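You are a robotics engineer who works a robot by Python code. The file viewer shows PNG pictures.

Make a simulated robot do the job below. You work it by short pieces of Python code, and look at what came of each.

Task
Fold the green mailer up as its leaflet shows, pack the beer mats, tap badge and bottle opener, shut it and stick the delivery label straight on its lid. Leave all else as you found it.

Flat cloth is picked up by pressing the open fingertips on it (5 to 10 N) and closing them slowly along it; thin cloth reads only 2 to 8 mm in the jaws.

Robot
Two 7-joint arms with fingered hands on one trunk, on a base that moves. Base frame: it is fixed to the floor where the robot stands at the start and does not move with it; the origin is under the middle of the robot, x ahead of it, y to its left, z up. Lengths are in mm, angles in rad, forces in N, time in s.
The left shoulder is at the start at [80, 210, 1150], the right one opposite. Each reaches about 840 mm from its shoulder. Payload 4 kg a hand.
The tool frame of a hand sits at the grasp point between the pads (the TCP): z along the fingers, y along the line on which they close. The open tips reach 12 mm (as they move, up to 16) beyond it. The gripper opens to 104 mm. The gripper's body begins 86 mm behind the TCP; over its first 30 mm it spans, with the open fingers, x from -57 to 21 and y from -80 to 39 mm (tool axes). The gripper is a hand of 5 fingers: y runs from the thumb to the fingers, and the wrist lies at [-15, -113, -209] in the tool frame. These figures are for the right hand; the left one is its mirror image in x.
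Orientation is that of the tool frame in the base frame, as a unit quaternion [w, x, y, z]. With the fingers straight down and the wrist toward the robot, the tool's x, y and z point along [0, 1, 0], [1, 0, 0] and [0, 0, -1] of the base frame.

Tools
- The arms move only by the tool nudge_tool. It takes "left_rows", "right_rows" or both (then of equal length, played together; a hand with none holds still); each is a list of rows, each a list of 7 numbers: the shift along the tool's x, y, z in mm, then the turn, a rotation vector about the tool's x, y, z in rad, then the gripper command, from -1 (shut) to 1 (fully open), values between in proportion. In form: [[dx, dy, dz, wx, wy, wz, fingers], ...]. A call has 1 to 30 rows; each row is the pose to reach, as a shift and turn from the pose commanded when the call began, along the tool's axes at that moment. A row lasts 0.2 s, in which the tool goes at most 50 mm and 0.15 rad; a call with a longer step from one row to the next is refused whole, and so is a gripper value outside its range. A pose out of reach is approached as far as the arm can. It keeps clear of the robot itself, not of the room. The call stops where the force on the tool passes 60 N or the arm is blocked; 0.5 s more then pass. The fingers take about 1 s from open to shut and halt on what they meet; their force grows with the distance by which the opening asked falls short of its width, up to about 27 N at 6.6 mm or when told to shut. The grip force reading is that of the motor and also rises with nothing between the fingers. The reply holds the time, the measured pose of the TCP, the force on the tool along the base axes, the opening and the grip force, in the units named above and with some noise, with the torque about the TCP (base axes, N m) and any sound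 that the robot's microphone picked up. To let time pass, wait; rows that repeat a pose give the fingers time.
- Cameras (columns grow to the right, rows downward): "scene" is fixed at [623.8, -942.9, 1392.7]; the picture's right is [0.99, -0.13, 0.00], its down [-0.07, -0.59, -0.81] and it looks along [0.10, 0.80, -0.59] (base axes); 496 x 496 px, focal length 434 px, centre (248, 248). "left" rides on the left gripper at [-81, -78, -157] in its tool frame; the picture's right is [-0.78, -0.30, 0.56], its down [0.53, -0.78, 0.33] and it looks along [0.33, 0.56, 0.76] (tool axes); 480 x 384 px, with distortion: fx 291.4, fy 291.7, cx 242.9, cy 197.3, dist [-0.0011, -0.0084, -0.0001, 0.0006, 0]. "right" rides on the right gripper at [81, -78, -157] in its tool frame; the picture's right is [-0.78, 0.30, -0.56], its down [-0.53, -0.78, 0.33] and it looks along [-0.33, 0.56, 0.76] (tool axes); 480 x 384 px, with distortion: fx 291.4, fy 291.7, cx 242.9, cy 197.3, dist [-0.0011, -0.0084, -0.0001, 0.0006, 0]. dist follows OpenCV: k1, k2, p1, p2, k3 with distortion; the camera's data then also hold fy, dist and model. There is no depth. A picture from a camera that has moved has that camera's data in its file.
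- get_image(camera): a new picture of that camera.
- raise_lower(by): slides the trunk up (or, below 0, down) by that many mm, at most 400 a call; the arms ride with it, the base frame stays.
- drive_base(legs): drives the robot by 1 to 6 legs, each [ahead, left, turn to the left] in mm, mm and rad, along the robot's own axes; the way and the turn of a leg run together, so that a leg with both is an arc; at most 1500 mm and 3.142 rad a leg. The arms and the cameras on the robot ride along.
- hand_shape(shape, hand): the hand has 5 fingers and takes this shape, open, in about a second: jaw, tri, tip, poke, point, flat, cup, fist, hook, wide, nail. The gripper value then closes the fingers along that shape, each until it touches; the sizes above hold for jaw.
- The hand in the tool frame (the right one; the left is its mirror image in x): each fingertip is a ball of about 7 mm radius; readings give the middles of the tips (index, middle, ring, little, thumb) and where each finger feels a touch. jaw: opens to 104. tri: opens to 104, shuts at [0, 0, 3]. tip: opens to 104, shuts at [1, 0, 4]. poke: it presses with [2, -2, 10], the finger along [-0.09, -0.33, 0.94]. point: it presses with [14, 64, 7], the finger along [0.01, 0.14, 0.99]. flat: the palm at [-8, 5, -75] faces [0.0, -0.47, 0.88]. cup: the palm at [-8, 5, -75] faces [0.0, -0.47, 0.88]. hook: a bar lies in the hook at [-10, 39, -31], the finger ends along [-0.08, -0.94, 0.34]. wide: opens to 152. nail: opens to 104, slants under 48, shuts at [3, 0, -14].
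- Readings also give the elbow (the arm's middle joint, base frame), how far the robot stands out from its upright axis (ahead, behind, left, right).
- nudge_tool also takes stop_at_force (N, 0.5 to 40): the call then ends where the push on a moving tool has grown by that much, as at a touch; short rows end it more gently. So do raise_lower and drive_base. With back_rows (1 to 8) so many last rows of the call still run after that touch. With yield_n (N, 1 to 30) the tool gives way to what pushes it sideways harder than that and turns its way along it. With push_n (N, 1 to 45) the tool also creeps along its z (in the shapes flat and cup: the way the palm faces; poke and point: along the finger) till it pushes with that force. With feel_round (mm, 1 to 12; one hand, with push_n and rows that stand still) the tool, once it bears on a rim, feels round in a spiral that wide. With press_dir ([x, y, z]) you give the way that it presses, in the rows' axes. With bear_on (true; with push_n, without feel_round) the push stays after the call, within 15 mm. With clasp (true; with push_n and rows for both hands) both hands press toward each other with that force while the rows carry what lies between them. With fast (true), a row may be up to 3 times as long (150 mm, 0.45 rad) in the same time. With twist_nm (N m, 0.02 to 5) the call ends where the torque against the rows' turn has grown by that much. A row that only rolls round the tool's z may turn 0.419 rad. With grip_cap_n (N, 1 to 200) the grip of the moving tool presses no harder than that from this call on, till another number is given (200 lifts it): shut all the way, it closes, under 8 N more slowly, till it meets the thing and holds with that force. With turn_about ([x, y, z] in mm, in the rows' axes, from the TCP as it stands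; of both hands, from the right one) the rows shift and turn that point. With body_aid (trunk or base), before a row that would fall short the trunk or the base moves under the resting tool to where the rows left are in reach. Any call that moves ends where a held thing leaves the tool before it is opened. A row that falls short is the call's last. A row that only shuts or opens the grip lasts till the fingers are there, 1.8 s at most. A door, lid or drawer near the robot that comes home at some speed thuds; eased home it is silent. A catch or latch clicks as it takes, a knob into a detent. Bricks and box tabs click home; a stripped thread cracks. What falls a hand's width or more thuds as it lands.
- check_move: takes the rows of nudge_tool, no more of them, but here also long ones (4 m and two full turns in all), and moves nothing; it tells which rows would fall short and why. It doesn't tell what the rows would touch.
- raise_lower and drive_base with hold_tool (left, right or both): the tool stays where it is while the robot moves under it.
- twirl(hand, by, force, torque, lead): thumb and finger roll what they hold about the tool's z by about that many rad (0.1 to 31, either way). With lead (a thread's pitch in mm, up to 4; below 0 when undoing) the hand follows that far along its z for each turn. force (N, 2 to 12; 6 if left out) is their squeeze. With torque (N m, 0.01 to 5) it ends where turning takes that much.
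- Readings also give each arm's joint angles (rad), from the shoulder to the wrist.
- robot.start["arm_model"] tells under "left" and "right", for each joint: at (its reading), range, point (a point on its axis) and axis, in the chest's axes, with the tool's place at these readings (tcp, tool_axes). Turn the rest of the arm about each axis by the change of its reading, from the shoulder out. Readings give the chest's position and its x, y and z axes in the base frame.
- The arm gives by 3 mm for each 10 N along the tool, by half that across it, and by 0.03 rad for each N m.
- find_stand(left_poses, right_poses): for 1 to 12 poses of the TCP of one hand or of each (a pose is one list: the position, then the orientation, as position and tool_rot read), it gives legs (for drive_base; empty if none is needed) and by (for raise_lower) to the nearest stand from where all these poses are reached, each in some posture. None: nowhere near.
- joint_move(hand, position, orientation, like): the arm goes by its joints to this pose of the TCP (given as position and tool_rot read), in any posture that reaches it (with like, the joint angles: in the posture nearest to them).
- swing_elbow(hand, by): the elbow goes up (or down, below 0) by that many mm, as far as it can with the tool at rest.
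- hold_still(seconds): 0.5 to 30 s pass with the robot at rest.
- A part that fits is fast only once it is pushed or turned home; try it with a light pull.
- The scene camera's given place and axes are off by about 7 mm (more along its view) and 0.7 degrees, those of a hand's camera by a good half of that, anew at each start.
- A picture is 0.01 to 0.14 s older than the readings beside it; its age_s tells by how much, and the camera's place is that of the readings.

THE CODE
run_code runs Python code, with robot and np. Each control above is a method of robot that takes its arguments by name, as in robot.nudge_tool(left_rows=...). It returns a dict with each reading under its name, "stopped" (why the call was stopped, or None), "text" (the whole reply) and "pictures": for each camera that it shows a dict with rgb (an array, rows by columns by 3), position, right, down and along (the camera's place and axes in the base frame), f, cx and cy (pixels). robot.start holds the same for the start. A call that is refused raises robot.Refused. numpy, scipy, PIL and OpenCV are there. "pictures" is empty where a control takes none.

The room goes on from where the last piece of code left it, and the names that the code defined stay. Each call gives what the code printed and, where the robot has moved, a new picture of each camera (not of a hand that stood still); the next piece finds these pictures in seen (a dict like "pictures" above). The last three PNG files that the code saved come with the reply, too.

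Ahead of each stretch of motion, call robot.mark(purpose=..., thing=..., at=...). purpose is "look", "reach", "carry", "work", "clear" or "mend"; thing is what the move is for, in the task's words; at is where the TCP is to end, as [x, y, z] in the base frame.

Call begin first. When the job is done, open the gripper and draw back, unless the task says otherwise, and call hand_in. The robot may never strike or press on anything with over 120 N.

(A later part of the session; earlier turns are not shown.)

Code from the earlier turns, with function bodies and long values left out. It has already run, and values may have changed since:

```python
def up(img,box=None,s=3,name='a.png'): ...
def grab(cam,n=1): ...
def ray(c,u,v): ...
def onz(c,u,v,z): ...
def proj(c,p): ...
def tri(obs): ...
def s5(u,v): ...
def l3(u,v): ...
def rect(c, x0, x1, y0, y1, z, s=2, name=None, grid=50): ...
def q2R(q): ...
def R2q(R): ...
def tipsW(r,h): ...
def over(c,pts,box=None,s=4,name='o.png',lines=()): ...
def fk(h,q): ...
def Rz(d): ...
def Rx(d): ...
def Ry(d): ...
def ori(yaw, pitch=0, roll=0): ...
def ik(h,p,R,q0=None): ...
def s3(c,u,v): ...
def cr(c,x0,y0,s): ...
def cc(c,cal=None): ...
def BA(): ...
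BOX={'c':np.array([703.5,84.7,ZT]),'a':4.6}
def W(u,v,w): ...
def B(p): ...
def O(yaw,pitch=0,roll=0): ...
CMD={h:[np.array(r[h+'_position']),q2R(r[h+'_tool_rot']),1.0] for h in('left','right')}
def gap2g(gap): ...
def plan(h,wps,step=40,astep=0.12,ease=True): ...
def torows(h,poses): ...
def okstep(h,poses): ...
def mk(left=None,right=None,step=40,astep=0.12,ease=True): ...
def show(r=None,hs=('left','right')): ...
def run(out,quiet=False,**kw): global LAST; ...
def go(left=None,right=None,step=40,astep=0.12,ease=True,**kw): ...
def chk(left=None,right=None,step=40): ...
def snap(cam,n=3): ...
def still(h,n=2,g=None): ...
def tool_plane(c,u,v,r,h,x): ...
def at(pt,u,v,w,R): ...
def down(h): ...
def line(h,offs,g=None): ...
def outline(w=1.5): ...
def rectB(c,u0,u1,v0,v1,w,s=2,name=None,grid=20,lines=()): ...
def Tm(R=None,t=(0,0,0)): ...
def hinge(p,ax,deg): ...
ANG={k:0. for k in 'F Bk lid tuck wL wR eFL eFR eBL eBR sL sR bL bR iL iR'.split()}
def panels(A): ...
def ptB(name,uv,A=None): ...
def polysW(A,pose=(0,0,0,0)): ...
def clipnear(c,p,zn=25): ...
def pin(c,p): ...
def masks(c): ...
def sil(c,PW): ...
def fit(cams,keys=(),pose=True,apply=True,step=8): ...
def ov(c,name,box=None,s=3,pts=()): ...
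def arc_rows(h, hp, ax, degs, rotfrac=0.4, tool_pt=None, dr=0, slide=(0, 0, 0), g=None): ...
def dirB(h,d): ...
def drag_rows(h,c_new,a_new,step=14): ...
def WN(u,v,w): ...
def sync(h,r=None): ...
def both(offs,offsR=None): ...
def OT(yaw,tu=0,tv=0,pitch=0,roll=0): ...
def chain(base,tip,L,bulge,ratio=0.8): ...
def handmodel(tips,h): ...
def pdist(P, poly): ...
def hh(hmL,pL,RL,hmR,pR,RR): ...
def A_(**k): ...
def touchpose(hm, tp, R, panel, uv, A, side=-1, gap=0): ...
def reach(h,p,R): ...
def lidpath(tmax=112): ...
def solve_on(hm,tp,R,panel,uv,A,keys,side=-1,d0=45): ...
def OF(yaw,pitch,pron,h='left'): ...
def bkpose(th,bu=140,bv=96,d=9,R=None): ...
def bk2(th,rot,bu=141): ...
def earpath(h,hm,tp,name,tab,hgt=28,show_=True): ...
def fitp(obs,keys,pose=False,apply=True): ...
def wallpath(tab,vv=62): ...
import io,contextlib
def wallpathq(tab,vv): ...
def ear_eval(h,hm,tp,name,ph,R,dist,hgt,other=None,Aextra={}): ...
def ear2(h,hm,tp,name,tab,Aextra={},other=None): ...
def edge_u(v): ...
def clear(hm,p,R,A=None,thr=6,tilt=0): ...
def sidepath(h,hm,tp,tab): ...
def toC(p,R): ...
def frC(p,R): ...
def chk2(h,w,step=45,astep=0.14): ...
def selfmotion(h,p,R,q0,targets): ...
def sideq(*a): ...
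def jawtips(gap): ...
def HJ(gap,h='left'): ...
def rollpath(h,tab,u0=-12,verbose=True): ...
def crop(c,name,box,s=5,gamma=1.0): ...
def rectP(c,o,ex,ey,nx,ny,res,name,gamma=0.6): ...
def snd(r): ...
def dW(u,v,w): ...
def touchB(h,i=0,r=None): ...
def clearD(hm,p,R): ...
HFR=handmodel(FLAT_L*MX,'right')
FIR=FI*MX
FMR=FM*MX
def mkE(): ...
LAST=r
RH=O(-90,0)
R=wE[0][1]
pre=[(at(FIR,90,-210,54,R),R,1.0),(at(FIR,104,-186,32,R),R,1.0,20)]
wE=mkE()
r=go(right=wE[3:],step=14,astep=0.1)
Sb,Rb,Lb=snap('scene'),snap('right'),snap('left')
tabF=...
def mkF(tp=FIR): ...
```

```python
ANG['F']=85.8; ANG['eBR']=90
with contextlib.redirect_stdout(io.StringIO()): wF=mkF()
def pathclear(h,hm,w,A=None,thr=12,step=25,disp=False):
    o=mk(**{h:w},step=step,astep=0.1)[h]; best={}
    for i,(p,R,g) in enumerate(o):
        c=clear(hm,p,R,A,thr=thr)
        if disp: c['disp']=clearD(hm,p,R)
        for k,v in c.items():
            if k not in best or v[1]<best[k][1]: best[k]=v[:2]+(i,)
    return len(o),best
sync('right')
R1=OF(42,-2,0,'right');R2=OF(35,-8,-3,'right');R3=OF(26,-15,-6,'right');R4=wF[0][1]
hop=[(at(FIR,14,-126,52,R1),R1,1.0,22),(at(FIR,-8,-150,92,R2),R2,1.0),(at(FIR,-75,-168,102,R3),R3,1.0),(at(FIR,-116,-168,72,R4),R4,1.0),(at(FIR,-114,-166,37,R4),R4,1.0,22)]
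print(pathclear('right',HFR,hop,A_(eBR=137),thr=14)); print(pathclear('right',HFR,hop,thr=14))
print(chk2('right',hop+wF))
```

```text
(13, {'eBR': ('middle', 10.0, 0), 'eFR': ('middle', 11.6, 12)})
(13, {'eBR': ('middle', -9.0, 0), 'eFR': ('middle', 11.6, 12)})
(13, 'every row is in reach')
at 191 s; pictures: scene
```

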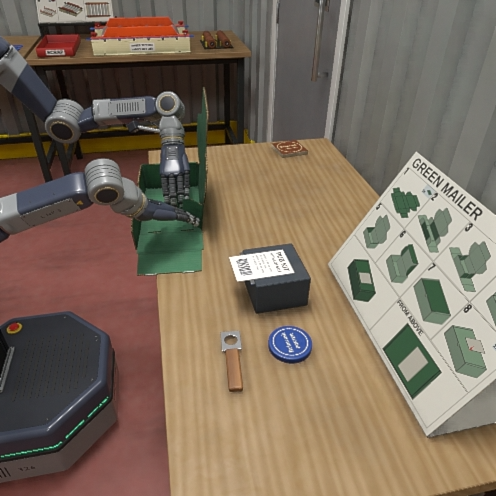

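```python
robot.mark(purpose='work',thing='green mailer: front right ear',at=np.round(wF[-1][0]).tolist())
r=go(right=hop+[(p,R_,g,14) for p,R_,g in wF[:4]],step=32,astep=0.1); print(snd(r))
ANG['eFR']=72
Sb,Rb,Lb=snap('scene'),snap('right'),snap('left')
fit([Sb,Rb,Lb],['eFR','Bk','F'],step=5)
ov(Rb,'r.png',s=2); ov(Lb,'l.png',s=2)
```

```text
t 195.8 stopped None {'left_touch': [[-9.9, 49.6, 10.8], [9.2, 47.7, 11.2], None, None, [-4.8, -53.7, 9.8]], 'right_touch': [[16.1, 100.2, -30.8], None, None, None, None]}
  left box [-3.3 36.5 11.8] err [1.1 0.2 9. ] 0.003 F [-3.2 -0.3 27.4] gap 76.6 gf 0.0 elb [280. 292. 951.]
     tips [[-9.6, -9.8, 7.7], [6.1, -11.0, 9.1], [24.8, -10.3, 11.5], [38.8, -9.3, 26.2], [-5.6, 85.2, 7.9]]
  right box [-118.3 -171.7   74.5] err [-0.3 -1.3 -2.1] 0.007 F [-0.5  0.1 -1.4] gap 96.0 gf 0.0 elb [ 251. -241.  925.]
     tips [[-28.3, -140.3, 46.4], [-25.1, -161.6, 33.8], [-16.9, -181.9, 43.8], [-25.5, -207.4, 65.4], [-56.8, -115.9, 87.2]]
   left_still pressing with: 27 | left_touch: [[-9.9, 49.6, 10.8], [9.2, 47.7, 11.2], -, -, [-4.8, -53.7, 9.8]] | right_touch: [[16.1, 100.2, -30.8], -, -, -, -] | right joints allow a turn about the tool's z of: [2.618, -2.793]
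[]
fit 20237 -> 17911 pose [-1.7  0.1  0.1] {'eFR': np.float64(72.9), 'Bk': np.float64(84.0), 'F': np.float64(89.2)}
at 196 s; pictures: scene, right, r.png, l.png
```

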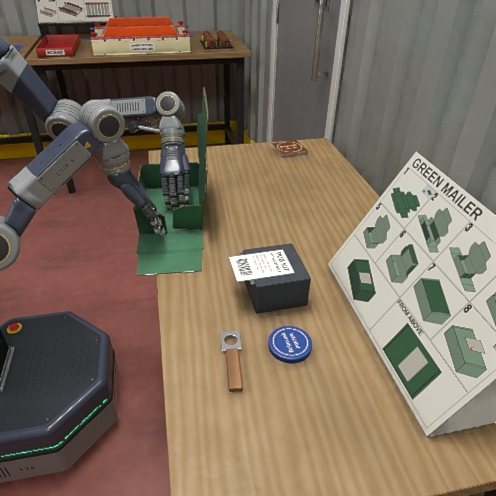

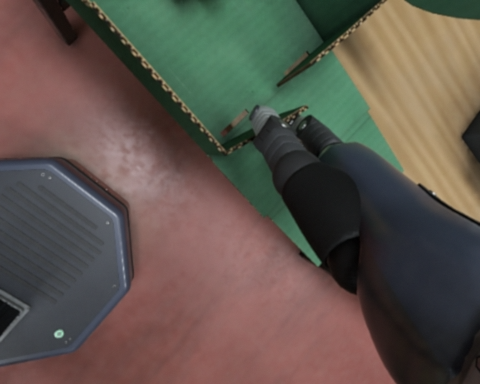

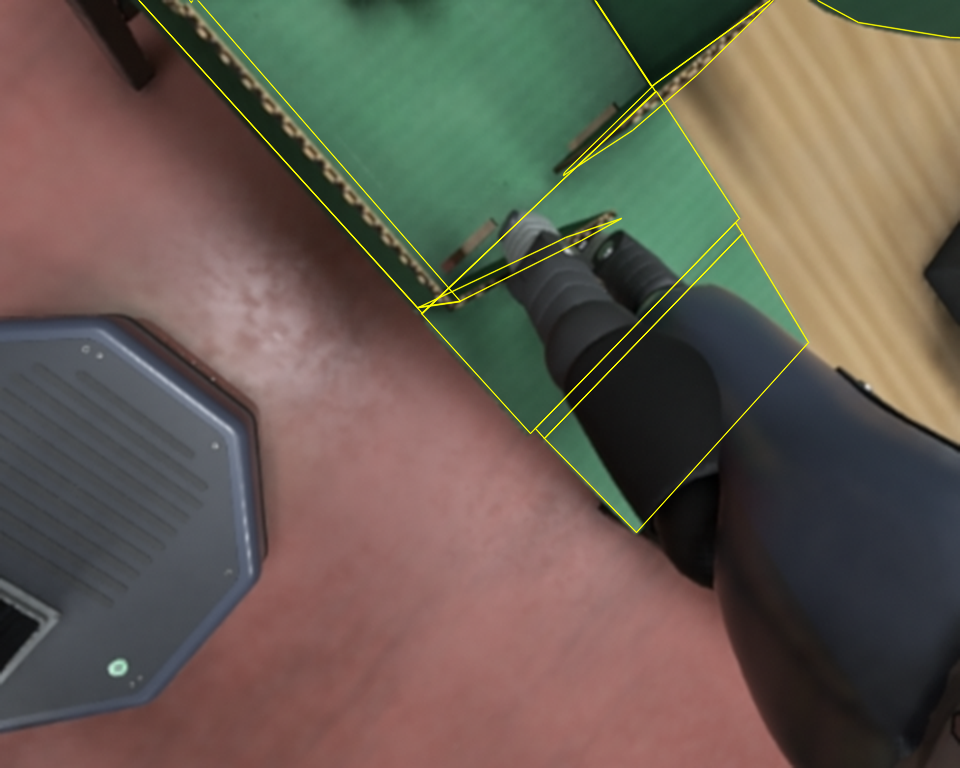

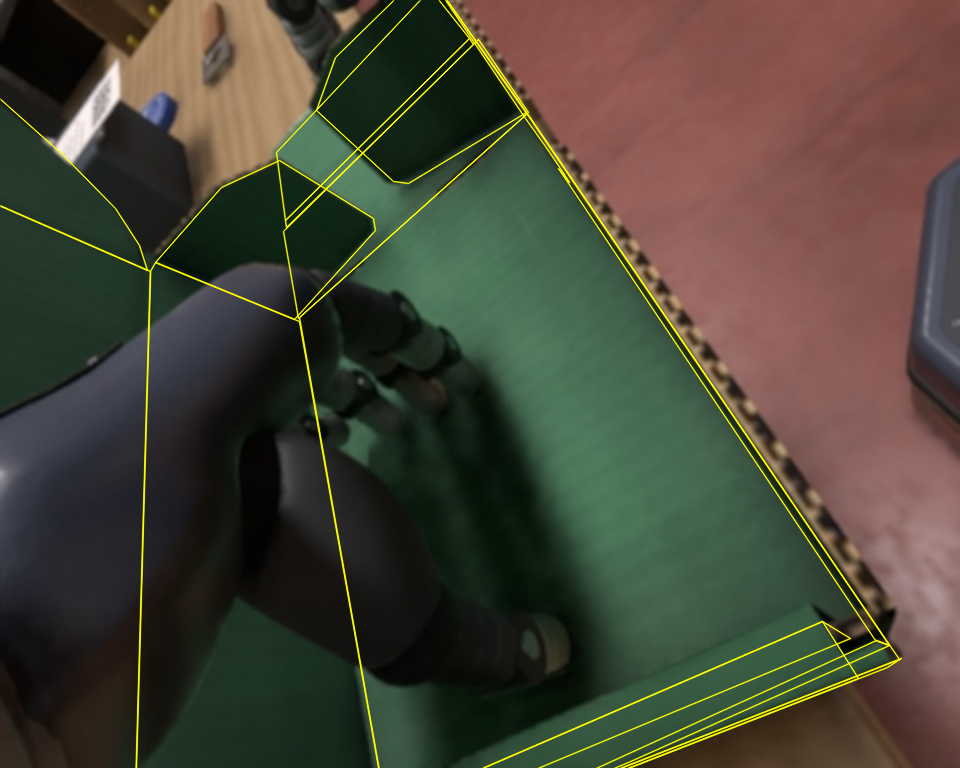

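```python
BOX['c']=W(0.8,0,0); ANG.update(F=87,eBR=92)
with contextlib.redirect_stdout(io.StringIO()): wF=mkF()
r=go(right=wF[4:],step=14,astep=0.1); print(snd(r))
ANG['eFR']=135
Sb,Rb,Lb=snap('scene'),snap('right'),snap('left')
ov(Rb,'r.png',s=2); ov(Lb,'l.png',s=2)
print(edge_u(-180),edge_u(-240))
ANG['eFR']=90
tabS=[(0,-30,20,0,-52,100),(12,-34,21,0,-50,100),(25,-42,22,0,-42,98),(40,-52,22,0,-32,98),(55,-62,22,0,-22,102),(70,-74,21,0,-12,114),(80,-83,21,0,-4,124),(88,-90,22,0,2,134)]
wS=sidepath('right',HFR,FMR,tabS); print([clearD(HFR,p,R) for p,R,g in wS])
```

```text
t 197.5 stopped None {'left_touch': [[-10.5, 49.7, 11.0], [9.2, 47.6, 11.0], None, None, [-4.5, -54.4, 9.9]], 'right_touch': [[17.1, 79.2, -38.5], None, None, None, None]}
  left box [-2.2 36.2 11.7] err [1.2 0.1 8.9] 0.003 F [-4.9  0.2 27.6] gap 76.6 gf 0.9 elb [280. 292. 951.]
     tips [[-8.6, -10.0, 7.6], [7.1, -11.3, 9.0], [25.8, -10.6, 11.4], [39.8, -9.6, 26.1], [-3.7, 85.4, 8.3]]
  right box [-122.1 -111.7   79.1] err [-0.5  0.2 -0.8] 0.004 F [ 0.8 -2.3  0. ] gap 96.0 gf 0.0 elb [ 299. -238.  948.]
     tips [[-33.0, -80.2, 44.4], [-28.2, -102.9, 32.0], [-22.8, -123.8, 42.5], [-30.2, -148.4, 65.6], [-59.6, -55.9, 85.9]]
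   left_still pressing with: 27 | left_touch: [[-10.5, 49.7, 11.0], [9.2, 47.6, 11.0], -, -, [-4.5, -54.4, 9.9]] | right_touch: [[17.1, 79.2, -38.5], -, -, -, -] | right joints allow a turn about the tool's z of: [2.094, -2.443]
[]
-39.07594449315912 -33.80997541130911
0 19.0 [ -52. -218.  -19.] {'bR': ('index', 8.2, '-'), 'iR': ('ringM', -0.3, '-'), 'table': ('ring', 7.0)} (3, np.float64(0.0), [79.0, -419.0, 1040.0])
12 14.0 [ -50. -219.    7.] {'sR': ('index', 7.9, '-'), 'bR': ('index', 4.0, '-'), 'iR': ('middleM', -0.1, '-'), 'table': ('ring', 7.1)} (0, np.float64(0.0), [108.0, -444.0, 1076.0])
25 15.0 [ -42. -214.   28.] {'sR': ('index', 8.8, '-'), 'bR': ('index', 4.3, '-'), 'iR': ('index', -0.6, '-')} (0, np.float64(0.0), [75.0, -424.0, 1049.0])
40 11.0 [ -32. -201.   55.] {'bR': ('index', 4.5, '-'), 'iR': ('index', -0.9, '-')} (0, np.float64(0.11), [100.0, -428.0, 1048.0])
55 9.0 [ -22. -184.   78.] {'iR': ('index', -0.5, '-')} (0, np.float64(0.19), [119.0, -399.0, 1003.0])
70 9.0 [ -12. -166.  104.] {'iR': ('middle', -0.3, '-')} (0, np.float64(0.49), [175.0, -347.0, 956.0])
80 9.0 [  -4. -149.  121.] {'iR': ('middle', -0.3, '-')} (0, np.float64(0.59), [226.0, -368.0, 985.0])
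88 9.0 [   2. -132.  134.] {'iR': ('middle', -0.3, '-')} (0, np.float64(0.55), [266.0, -368.0, 1006.0])
[('little', 205), ('little', 190), ('little', 171), ('little', 154), ('little', 147), ('palm', 141), ('palm', 131), ('palm', 127)]
at 197 s; pictures: scene, right, r.png, l.png
```

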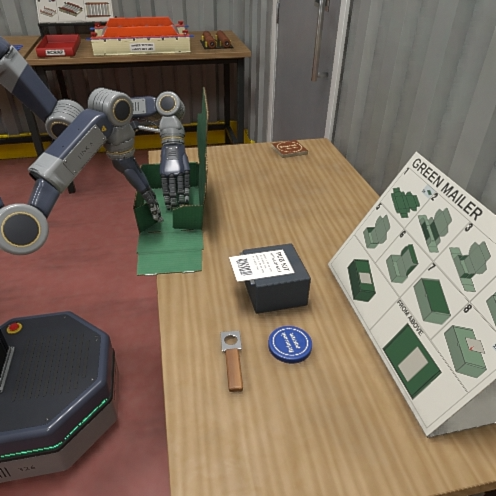

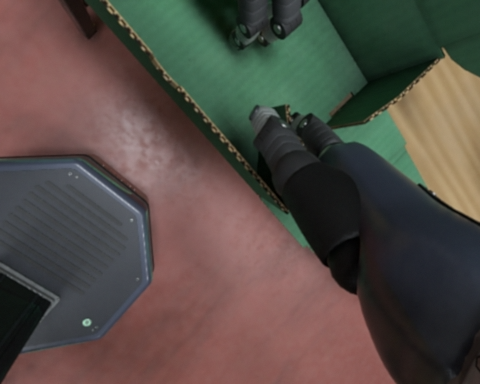

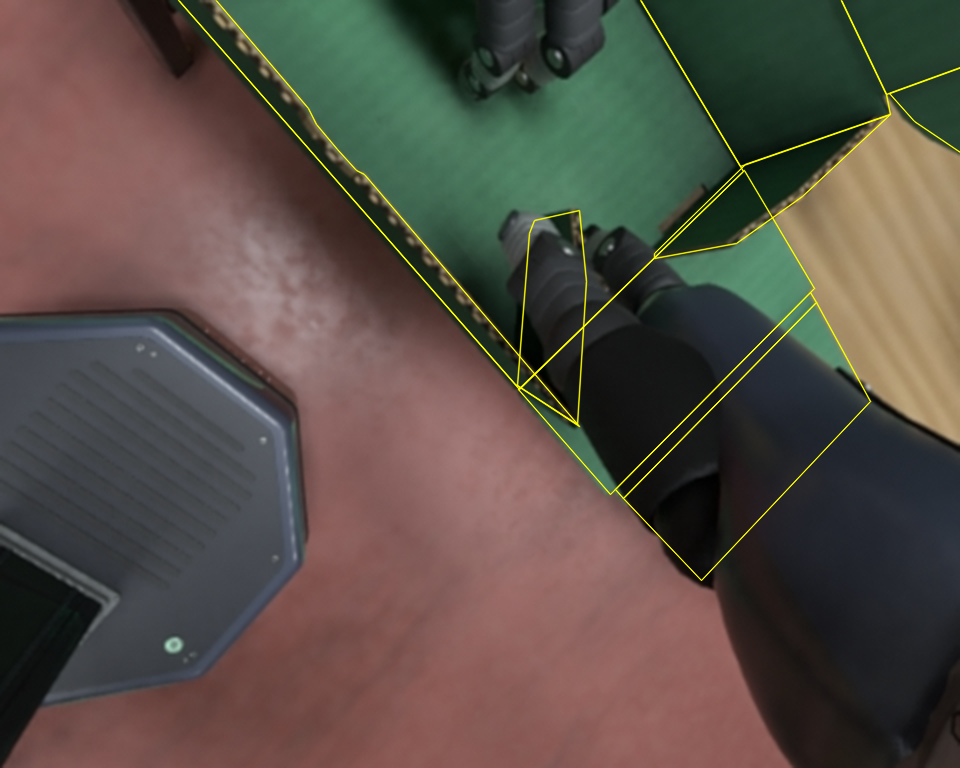

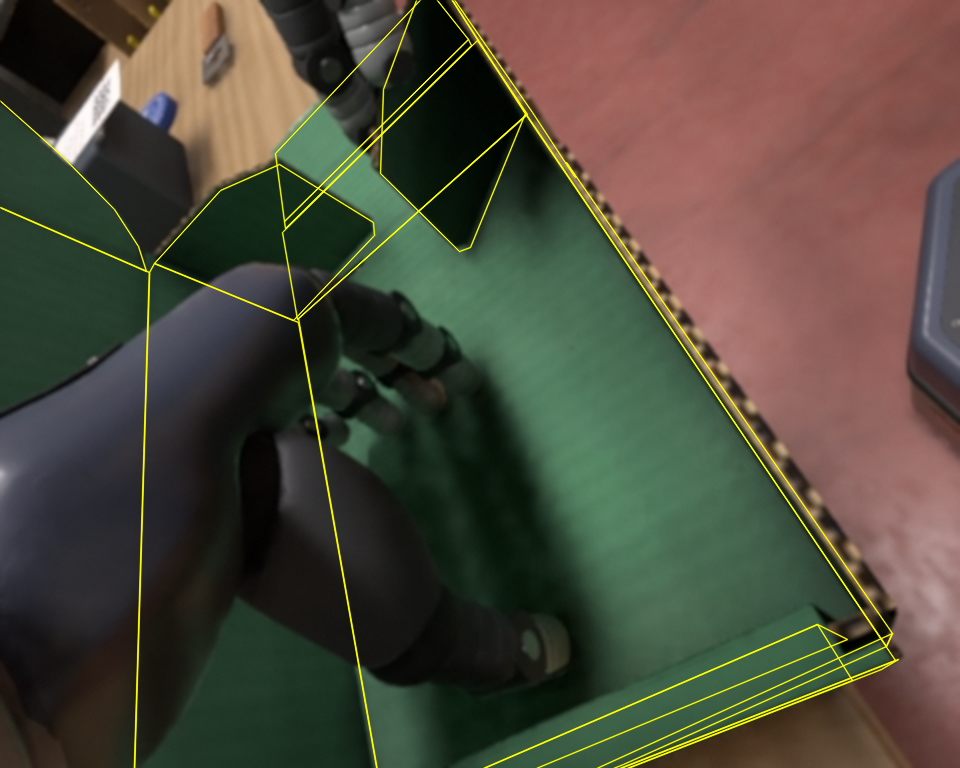

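```python
for yaw in (30,45,60):
    for pt in (5,12,20):
        R=OF(yaw,pt,0,'right'); uu=-52 if yaw==30 else (-57 if yaw==45 else -64)
        p,d=solve_on(HFR,FMR,R,'sR',(uu,-222),A_(),('sR','bR','iR'),d0=50); p=p+[0,0,-6]
        print(yaw,pt,d,clear(HFR,p,R,thr=9),reach('right',p,R),chk2('right',[(p,R,1.0)])[1][:110])
```

```text
30 5 31.0 {'iR': ('littleM', 3.8, '-'), 'table': ('ring', 6.9)} (0, np.float64(0.75), [44.0, -109.0, 922.0]) every row is in reach
30 12 25.0 {'iR': ('littleM', 5.0, '-'), 'table': ('ring', 7.1)} (0, np.float64(0.78), [41.0, -100.0, 926.0]) every row is in reach
30 20 19.0 {'iR': ('ringM', 5.2, '-'), 'table': ('ring', 7.3)} (3, np.float64(0.0), [80.0, -418.0, 1038.0]) every row is in reach
45 5 35.0 {'iR': ('ringP', 3.6, '-'), 'table': ('ring', 5.8)} (0, np.float64(0.61), [87.0, -141.0, 905.0]) every row is in reach
45 12 29.0 {'iR': ('ringM', 5.2, '-'), 'table': ('ring', 6.0)} (0, np.float64(0.59), [96.0, -125.0, 906.0]) every row is in reach
45 20 20.0 {'iR': ('ringM', 4.2, '-'), 'table': ('ring', 6.2)} (0, np.float64(0.0), [78.0, -412.0, 1030.0]) every row is in reach
60 5 40.0 {'iR': ('ringP', 5.0, '-'), 'table': ('little', 3.1)} (0, np.float64(0.4), [137.0, -166.0, 898.0]) every row is in reach
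60 12 30.0 {'iR': ('ringP', 4.1, '-'), 'table': ('little', 3.9)} (0, np.float64(0.38), [140.0, -167.0, 898.0]) every row is in reach
60 20 23.0 {'iR': ('ringM', 5.2, '-'), 'table': ('little', 4.4)} (0, np.float64(0.37), [144.0, -171.0, 898.0]) every row is in reach
at 197 s; pictures: scene
```

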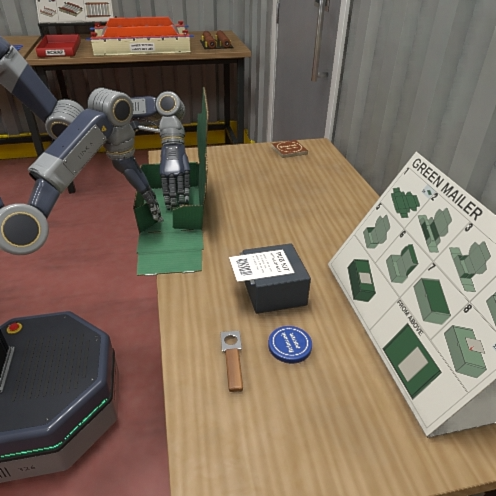

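```python
tabS=[(0,-36,19,0,-55,102),(12,-40,20,0,-52,102),(25,-46,21,0,-42,100),(40,-54,22,0,-32,100),(55,-63,22,0,-22,104),(70,-74,21,0,-12,114),(80,-83,21,0,-4,124),(88,-90,22,0,2,134)]
wS=sidepath('right',HFR,FMR,tabS)
sync('right'); R1=OF(14,-30,0,'right');R2=OF(22,-14,0,'right');R3=OF(31,6,0,'right');R4=wS[0][1]
ap=[(at(FIR,-27,-138,54,R1),R1,1.0,22),(at(FMR,-66,-198,48,R2),R2,1.0),(at(FMR,-108,-224,22,R3),R3,1.0),(at(FMR,-104,-226,-24,R4),R4,1.0),(wS[0][0]+dW(-3,0,-8),R4,1.0,20)]
print(pathclear('right',HFR,ap,A_(eFR=135),thr=14,disp=True)); print(chk2('right',ap+wS))
```

```text
0 20.0 [ -55. -221.  -20.] {'iR': ('ringM', -0.6, '-'), 'table': ('ring', 7.7)} (0, np.float64(0.0), [78.0, -422.0, 1045.0])
12 14.0 [ -52. -221.    8.] {'bR': ('index', 6.4, '-'), 'iR': ('middleM', -0.1, '-'), 'table': ('ring', 7.3)} (0, np.float64(0.0), [75.0, -427.0, 1055.0])
25 15.0 [ -42. -215.   29.] {'bR': ('index', 6.8, '-'), 'iR': ('index', -0.0, '-')} (0, np.float64(0.03), [83.0, -427.0, 1051.0])
40 11.0 [ -32. -202.   56.] {'bR': ('index', 7.0, '-'), 'iR': ('index', -0.3, '-')} (0, np.float64(0.11), [102.0, -426.0, 1044.0])
55 9.0 [ -22. -186.   80.] {'iR': ('middle', -0.3, '-')} (0, np.float64(0.19), [121.0, -395.0, 998.0])
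70 9.0 [ -12. -166.  104.] {'iR': ('middle', -0.3, '-')} (0, np.float64(0.49), [175.0, -347.0, 956.0])
80 9.0 [  -4. -149.  121.] {'iR': ('middle', -0.3, '-')} (0, np.float64(0.59), [226.0, -368.0, 985.0])
88 9.0 [   2. -132.  134.] {'iR': ('middle', -0.3, '-')} (0, np.float64(0.55), [266.0, -368.0, 1006.0])
(17, {'eFR': ('indexM', 5.2, 0), 'disp': ('little', 180, 3), 'iR': ('ringM', 7.9, 16), 'table': ('ring', 10.7, 16)})
(20, 'every row is in reach')
at 197 s; pictures: scene
```

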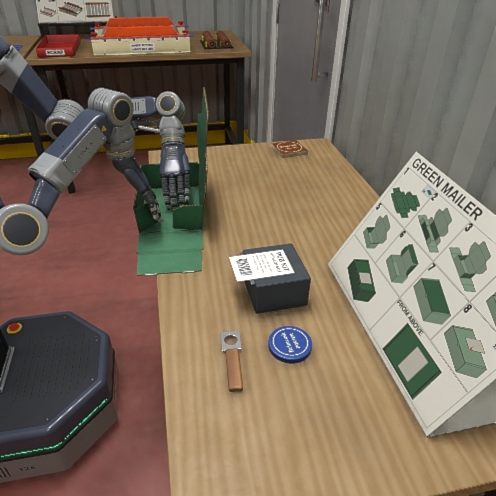

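```python
robot.mark(purpose='reach',thing='green mailer: right side wall',at=np.round(ap[-1][0]).tolist())
r=go(right=ap,step=32,astep=0.11); print(snd(r))
Sb,Rb,Lb=snap('scene'),snap('right'),snap('left')
fit([Sb,Rb,Lb],['eFR','eBR','sR'],step=5)
ov(Rb,'r.png',s=2); ov(Lb,'l.png',s=2); print(np.round(LAST['right_joint angles'],2))
```

```text
t 201.9 stopped None {'left_touch': [[-10.3, 49.9, 10.7], [9.5, 47.6, 10.6], None, None, [-4.9, -53.7, 10.0]]}
  left box [-2.4 36.3 11.7] err [1.  0.2 8.9] 0.003 F [-2.7 -1.2 26.4] gap 76.9 gf 0.7 elb [280. 292. 951.]
     tips [[-8.8, -9.9, 7.6], [6.9, -11.2, 9.0], [25.6, -10.5, 11.4], [39.6, -9.5, 26.1], [-3.9, 85.3, 9.0]]
  right box [-139.3 -267.4  -80.7] err [ 0.5 -0.8  0.6] 0.002 F [ 0.9 -0.2  0.1] gap 0.0 gf 0.1 elb [106. -62. 918.]
     tips [[-79.2, -208.8, -26.9], [-57.3, -221.7, -32.8], [-51.1, -243.7, -25.9], [-58.8, -277.2, -22.4], [-133.2, -212.0, -17.8]]
   left_still pressing with: 27 | left_touch: [[-10.3, 49.9, 10.7], [9.5, 47.6, 10.6], -, -, [-4.9, -53.7, 10.0]] | right joints allow a turn about the tool's z of: [1.571, -4.189]
[]
fit 17865 -> 16932 pose [ 0.8 -0.2 -0.3] {'eFR': np.float64(92.6), 'eBR': np.float64(91.1), 'sR': np.float64(0.4)}
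[ 1.35 -0.34 -0.34  1.62  0.88 -1.4  -1.77]
at 202 s; pictures: scene, right, r.png, l.png
```

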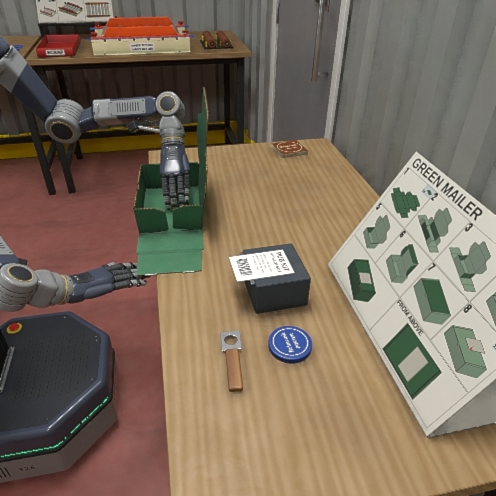

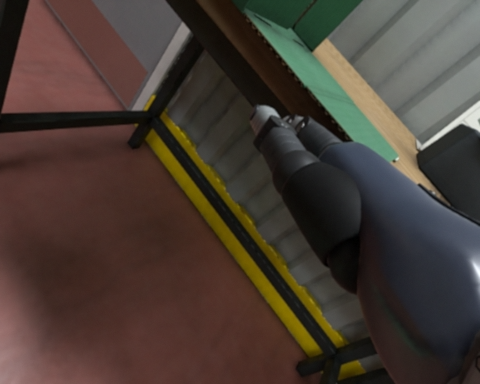

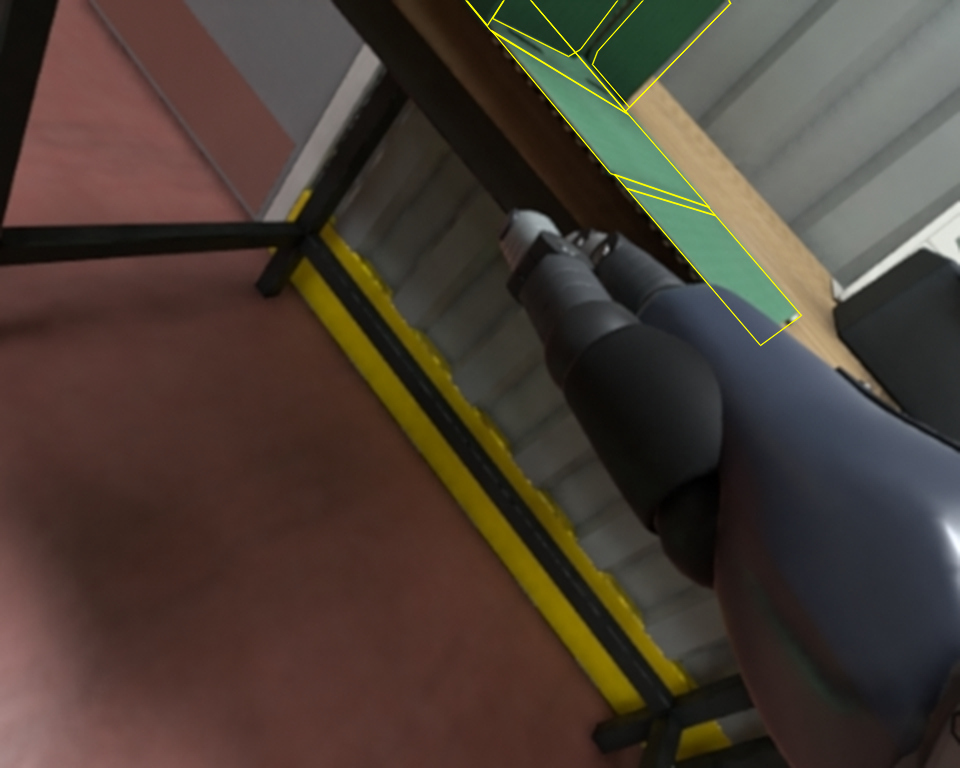

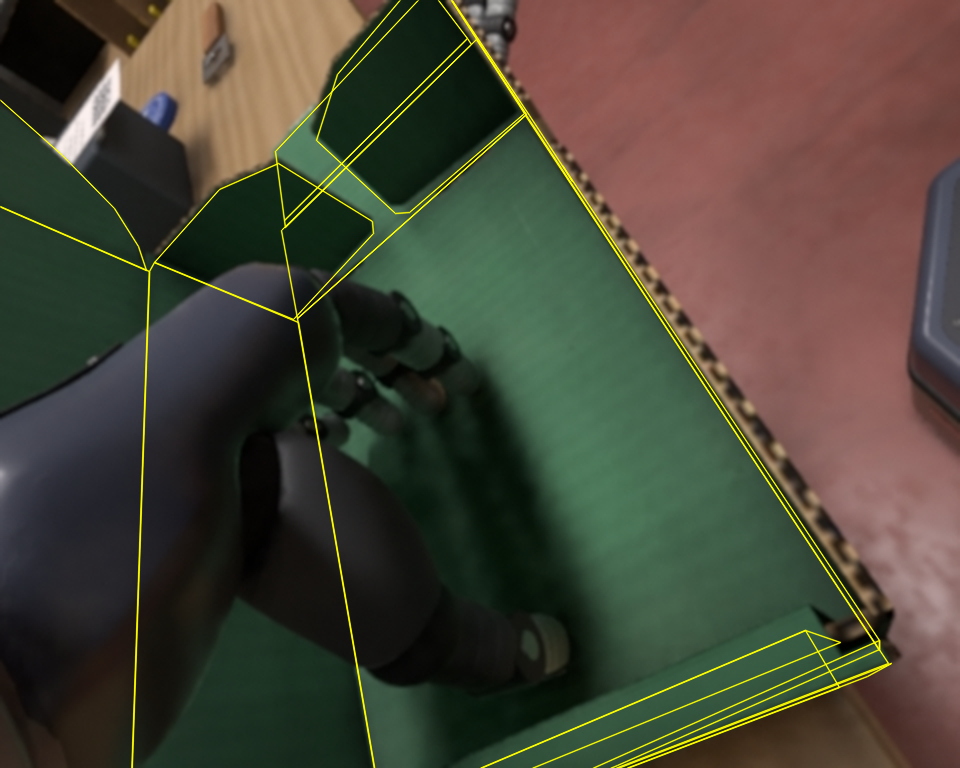

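```python
ANG.update(eFR=88,sR=0); sync('right'); wS=sideq('right',HFR,FMR,tabS)
robot.mark(purpose='work',thing='green mailer: right side wall',at=np.round(wS[-1][0]).tolist())
r=go(right=wS[:4],step=13,astep=0.08); print(snd(r))
ANG['sR']=38
Sb,Rb,Lb=snap('scene'),snap('right'),snap('left')
fit([Sb,Rb,Lb],['sR','bR'],step=5)
ov(Rb,'r.png',s=2); ov(Lb,'l.png',s=2); print(np.round(LAST['right_joint angles'],2))
```

```text
t 204.4 stopped None {'left_touch': [[-9.9, 49.8, 10.7], [8.9, 47.5, 10.6], None, None, [-5.6, -54.0, 9.8]], 'right_touch': [[16.5, 99.2, -30.2], None, None, None, None]}
  left box [-3.2 36.5 11.7] err [1.2 0.2 8.9] 0.005 F [-3.7  0.1 27.7] gap 76.9 gf 0.8 elb [280. 292. 951.]
     tips [[-9.2, -9.8, 7.6], [6.4, -10.9, 9.0], [25.1, -10.1, 11.4], [39.1, -9.0, 26.1], [-5.5, 86.1, 9.4]]
  right box [ -91.2 -269.6   -2.7] err [ 2.6 -0.7 -0.5] 0.002 F [-0.5 -1.8 -1. ] gap 96.1 gf 0.0 elb [ 132. -158.  901.]
     tips [[-53.4, -198.2, 55.7], [-29.0, -203.0, 50.2], [-16.6, -222.9, 55.9], [-13.7, -256.7, 58.8], [-104.7, -217.8, 62.1]]
   left_still pressing with: 27 | left_touch: [[-9.9, 49.8, 10.7], [8.9, 47.5, 10.6], -, -, [-5.6, -54.0, 9.8]] | right_touch: [[16.5, 99.2, -30.2], -, -, -, -] | right joints allow a turn about the tool's z of: [2.618, -2.967]
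[]
fit 18652 -> 17294 pose [0.4 0.1 0.3] {'sR': np.float64(41.3), 'bR': np.float64(1.2)}
[ 1.22 -0.   -0.49  1.61  1.03 -1.61 -1.55]
at 204 s; pictures: scene, right, r.png, l.png
```

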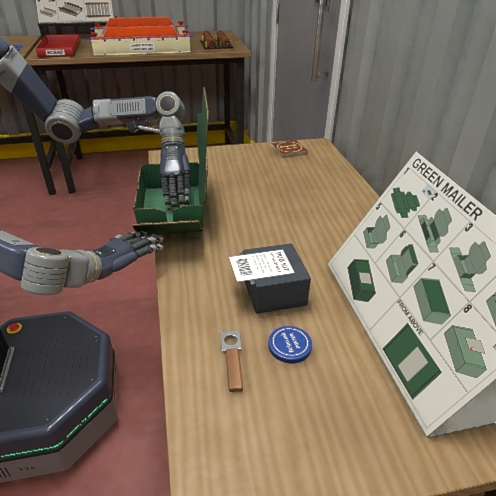

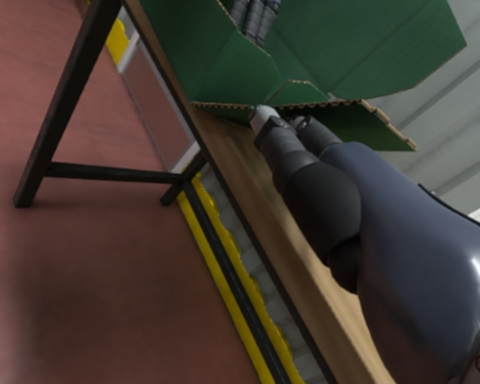

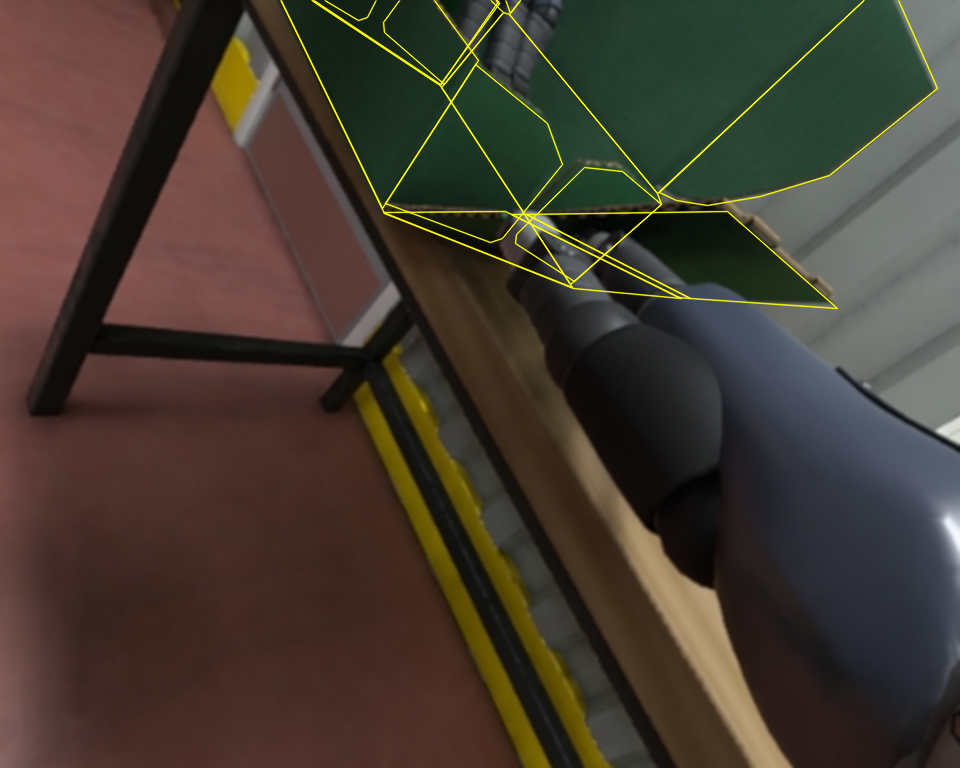

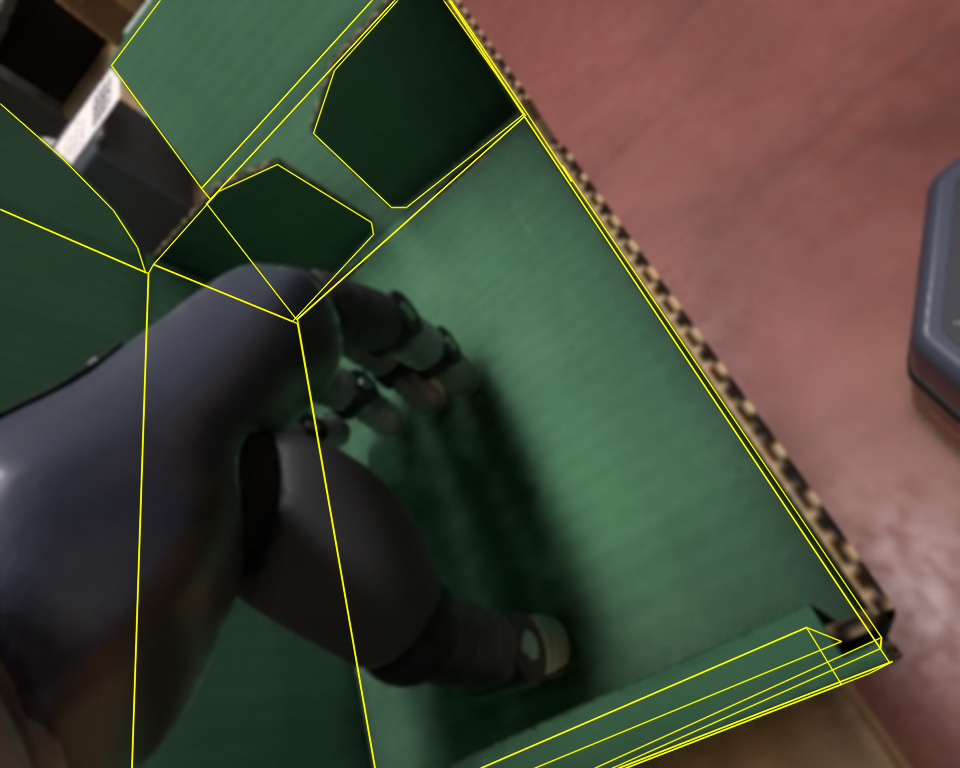

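```python
ANG['bR']=0; wS=sideq('right',HFR,FMR,tabS)
r=go(right=wS[4:],step=17,astep=0.09); print(snd(r)); assert not r['stopped']
ANG.update(sR=85,bR=5)
Sb,Rb,Lb=snap('scene'),snap('right'),snap('left')
fit([Sb,Rb,Lb],['sR','bR'],step=5)
ov(Rb,'r.png',s=2); ov(Lb,'l.png',s=2); print(np.round(LAST['right_joint angles'],2))
tabR=[(88,3,130,125,22,75),(90,25,108,124,22,66),(90,48,87,117,22,62),(90,70,71,104,22,60),(90,92,62,87,22,58),(90,115,60,64,15,57),(90,137,69,45,7,46),(90,155,82,27,2,34)]
wR_=rollpath('right',tabR,u0=1)
pl=np.array(LAST['left_position']); hmL=handmodel(LAST['left_fingertips'],'left')
for t,(p,R,g) in zip(tabR,wR_):
    b=min(t[1]*.6,90); print(t[1],{k:v for k,v in clear(hmL,pl,RH,A_(sR=90,bR=b,iR=t[1]-b),thr=25).items() if k=='iR'},hh(hmL,pl,RH,HJ(t[5],'right'),p,R))
print(chk2('right',wR_))
```

```text
t 206.7 stopped None {'left_touch': [[-9.6, 50.3, 10.9], [9.1, 47.7, 10.7], None, None, [-4.9, -53.9, 10.1]], 'right_touch': [None, [-6.8, 115.6, -20.1], None, None, None]}
  left box [-3.2 36.3 11.7] err [ 1.4 -0.   8.9] 0.003 F [-3.9 -0.5 27.8] gap 76.9 gf 0.1 elb [280. 292. 951.]
     tips [[-9.5, -10.0, 7.6], [6.1, -11.2, 9.0], [24.8, -10.5, 11.4], [38.9, -9.5, 26.1], [-5.2, 85.9, 9.4]]
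  right box [ -10.1 -224.5   74.2] err [-1.3 -2.  -1.3] 0.006 F [ 0.2  0.  -1.2] gap 96.1 gf 0.1 elb [ 270. -295.  952.]
     tips [[-21.4, -145.7, 133.9], [0.3, -134.0, 135.1], [23.2, -142.9, 132.7], [45.4, -168.6, 135.4], [-51.1, -190.7, 139.3]]
   left_still pressing with: 27 | left_touch: [[-9.6, 50.3, 10.9], [9.1, 47.7, 10.7], -, -, [-4.9, -53.9, 10.1]] | right_touch: [-, [-6.8, 115.6, -20.1], -, -, -] | right joints allow a turn about the tool's z of: [2.793, -1.745]
[]
fit 18182 -> 17624 pose [0.  1.8 0.1] {'sR': np.float64(81.9), 'bR': np.float64(7.1)}
[ 0.79  0.67 -0.65  1.14  1.43 -1.74 -1.52]
3 thumb [   1. -214.   92.] {'iR': ('middleM', -1.5, '-')} (0, np.float64(0.54), [287.0, -341.0, 994.0])
25 thumb [   1. -184.   95.] {'iR': ('middle', 0.3, '-')} (0, np.float64(0.57), [292.0, -329.0, 988.0])
48 thumb [   1. -159.   89.] {'iR': ('middle', -2.2, '-')} (0, np.float64(0.63), [297.0, -324.0, 988.0])
70 thumb [   1. -141.   77.] {'iR': ('middle', -2.6, '-')} (0, np.float64(0.67), [299.0, -315.0, 983.0])
92 thumb [   1. -130.   61.] {'eFR': ('thumb', 5.4, '-'), 'sR': ('thumb', 2.1, '-'), 'iR': ('middle', -0.6, '-')} (0, np.float64(0.7), [298.0, -307.0, 978.0])
115 thumb [   1. -130.   46.] {'eFR': ('thumb', 4.7, '-'), 'sR': ('thumb', 1.8, '-'), 'iR': ('middle', -0.6, '-')} (0, np.float64(0.72), [306.0, -305.0, 982.0])
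137 thumb [   1. -130.   39.] {'eBR': ('thumb', 7.7, '-'), 'eFR': ('thumb', 4.4, '-'), 'sR': ('thumb', 1.7, '-'), 'iR': ('middle', -0.2, '-')} (0, np.float64(0.72), [317.0, -302.0, 989.0])
155 thumb [   1. -131.   26.] {'eFR': ('thumb', 5.2, '-'), 'sR': ('thumb', 3.0, '-'), 'iR': ('middle', -3.5, '-')} (0, np.float64(0.67), [315.0, -288.0, 980.0])
3 {} ('middleP', 'middle', 113)
25 {} ('middleP', 'middle', 93)
48 {} ('middleP', 'middle', 72)
70 {} ('middleP', 'middle', 52)
92 {'iR': ('middleP', 17.4, '+')} ('middleP', 'middle', 35)
115 {'iR': ('middleM', 16.5, '-')} ('middleP', 'middle', 24)
137 {} ('middleP', 'middleM', 22)
155 {} ('middleP', 'middleM', 28)
(7, 'every row is in reach')
at 207 s; pictures: scene, right, r.png, l.png
```

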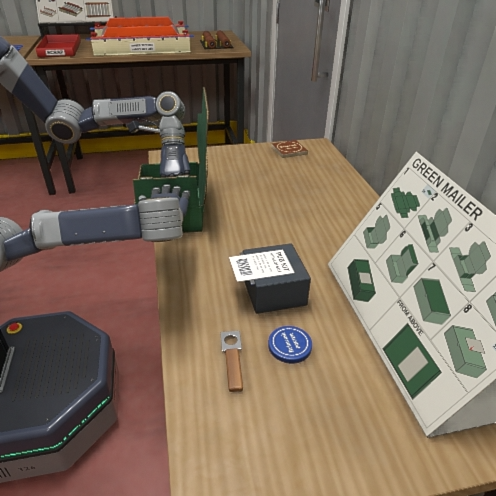

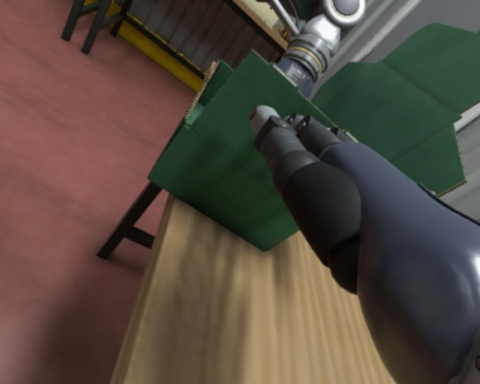

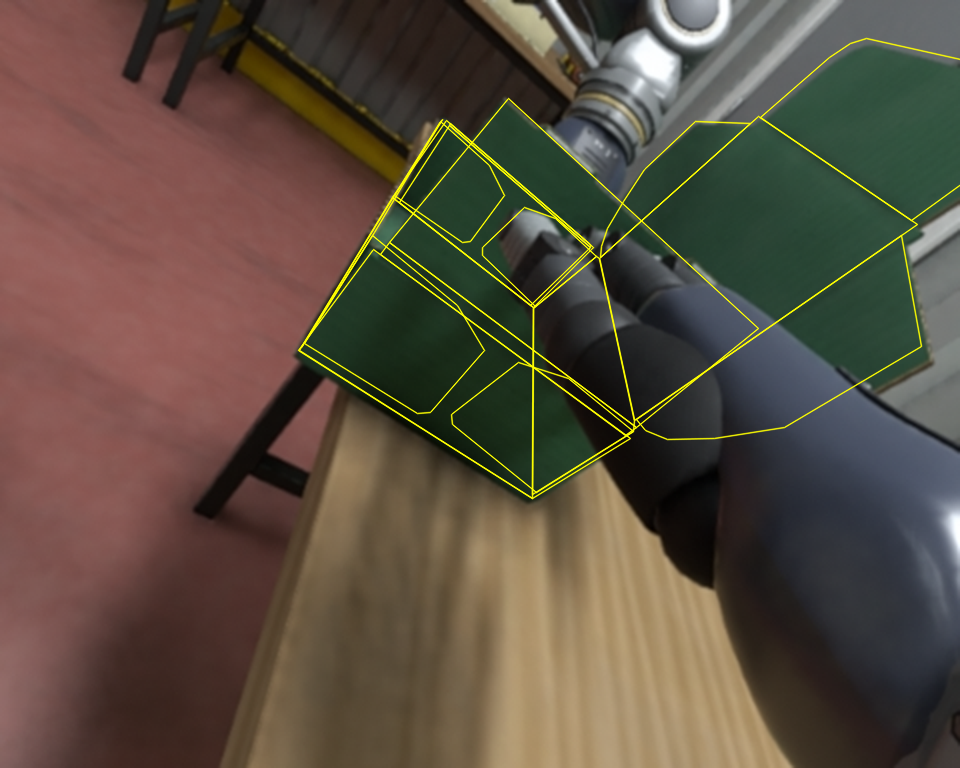

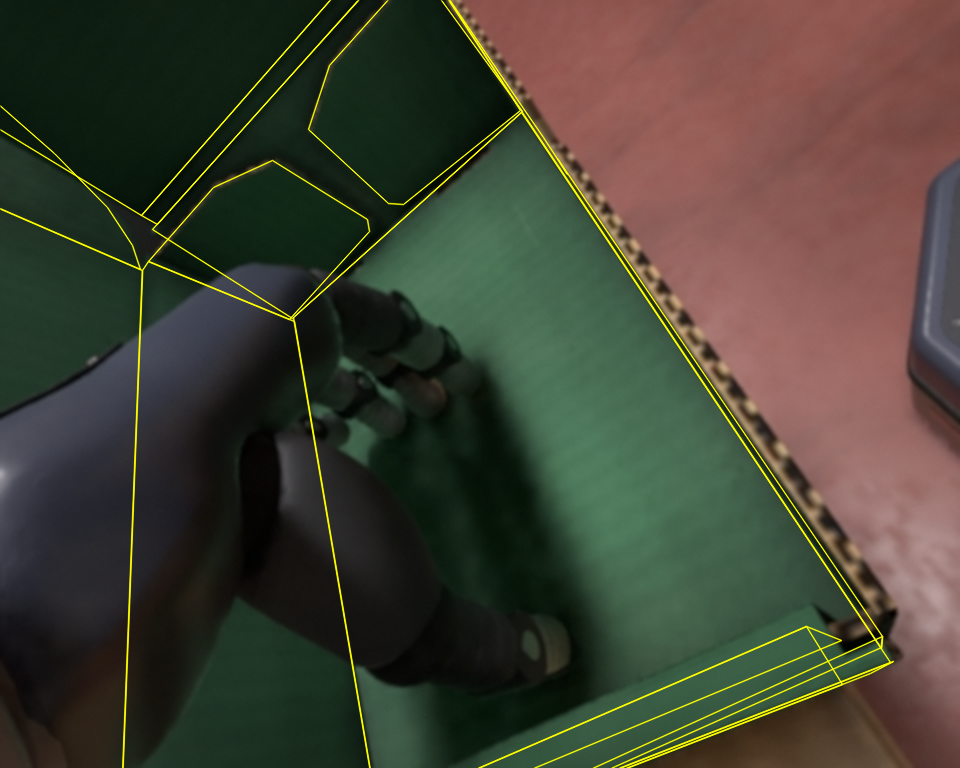

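```python
BOX['c']=W(0,-1.2,0)
tabR=[(88,3,130,125,22,75),(90,25,108,124,22,66),(90,48,87,117,22,62),(90,70,71,104,22,61),(90,92,62,87,22,59),(90,115,60,64,15,58),(90,137,69,45,7,47),(90,150,76,32,3,40)]
wR_=rollpath('right',tabR,u0=1,verbose=False)
robot.mark(purpose='work',thing='green mailer: right inner wall',at=np.round(W(1,-120,15)).tolist())
r=robot.hand_shape(shape='jaw',hand='right'); LAST=r; CMD['right'][2]=1.0; sync('right'); assert not r['stopped']
r=go(right=wR_[:5]+[w+(11,) for w in wR_[5:]],step=16,astep=0.09); print(snd(r))
ANG.update(sR=90,bR=80,iR=70)
Sb,Rb,Lb=snap('scene'),snap('right'),snap('left')
ov(Rb,'r.png',s=2); ov(Lb,'l.png',s=2); print([touchB('right',i) for i in range(5)])
```

```text
t 211.1 stopped None {'left_touch': [[-10.2, 50.7, 10.6], [9.5, 48.2, 10.6], None, None, [-4.0, -54.1, 9.9]], 'right_touch': [[5.4, 22.6, 7.2], None, [-26.8, 19.4, 4.0], None, [0.5, -17.4, 2.9]]}
  left box [-3.1 35.9 11.7] err [1.4 0.1 8.9] 0.003 F [-3.2 -0.2 27.7] gap 77.0 gf 0.8 elb [280. 292. 951.]
     tips [[-9.6, -10.4, 7.6], [6.1, -11.7, 9.0], [24.8, -11.0, 11.4], [38.8, -10.1, 26.1], [-5.0, 85.5, 9.4]]
  right box [   0.7 -103.3   34.4] err [-0.3  0.1  0.3] 0.006 F [-0.3  1.   2.5] gap 40.0 gf 6.0 elb [ 303. -256.  956.]
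     tips [[-5.4, -76.1, 31.1], [11.6, -74.6, 32.1], [27.4, -77.6, 36.2], [43.8, -78.5, 48.2], [0.8, -128.4, 29.7]]
   left_still pressing with: 27 | left_touch: [[-10.2, 50.7, 10.6], [9.5, 48.2, 10.6], -, -, [-4.0, -54.1, 9.9]] | right_touch: [[5.4, 22.6, 7.2], -, [-26.8, 19.4, 4.0], -, [0.5, -17.4, 2.9]] | right joints allow a turn about the tool's z of: [4.363, -1.92]
[]
[array([ -4.8, -80.4,  28.4]), None, array([ 27.4, -83.6,  31.5]), None, array([   0.3, -120.6,   30.6])]
at 212 s; pictures: scene, right, r.png, l.png
```

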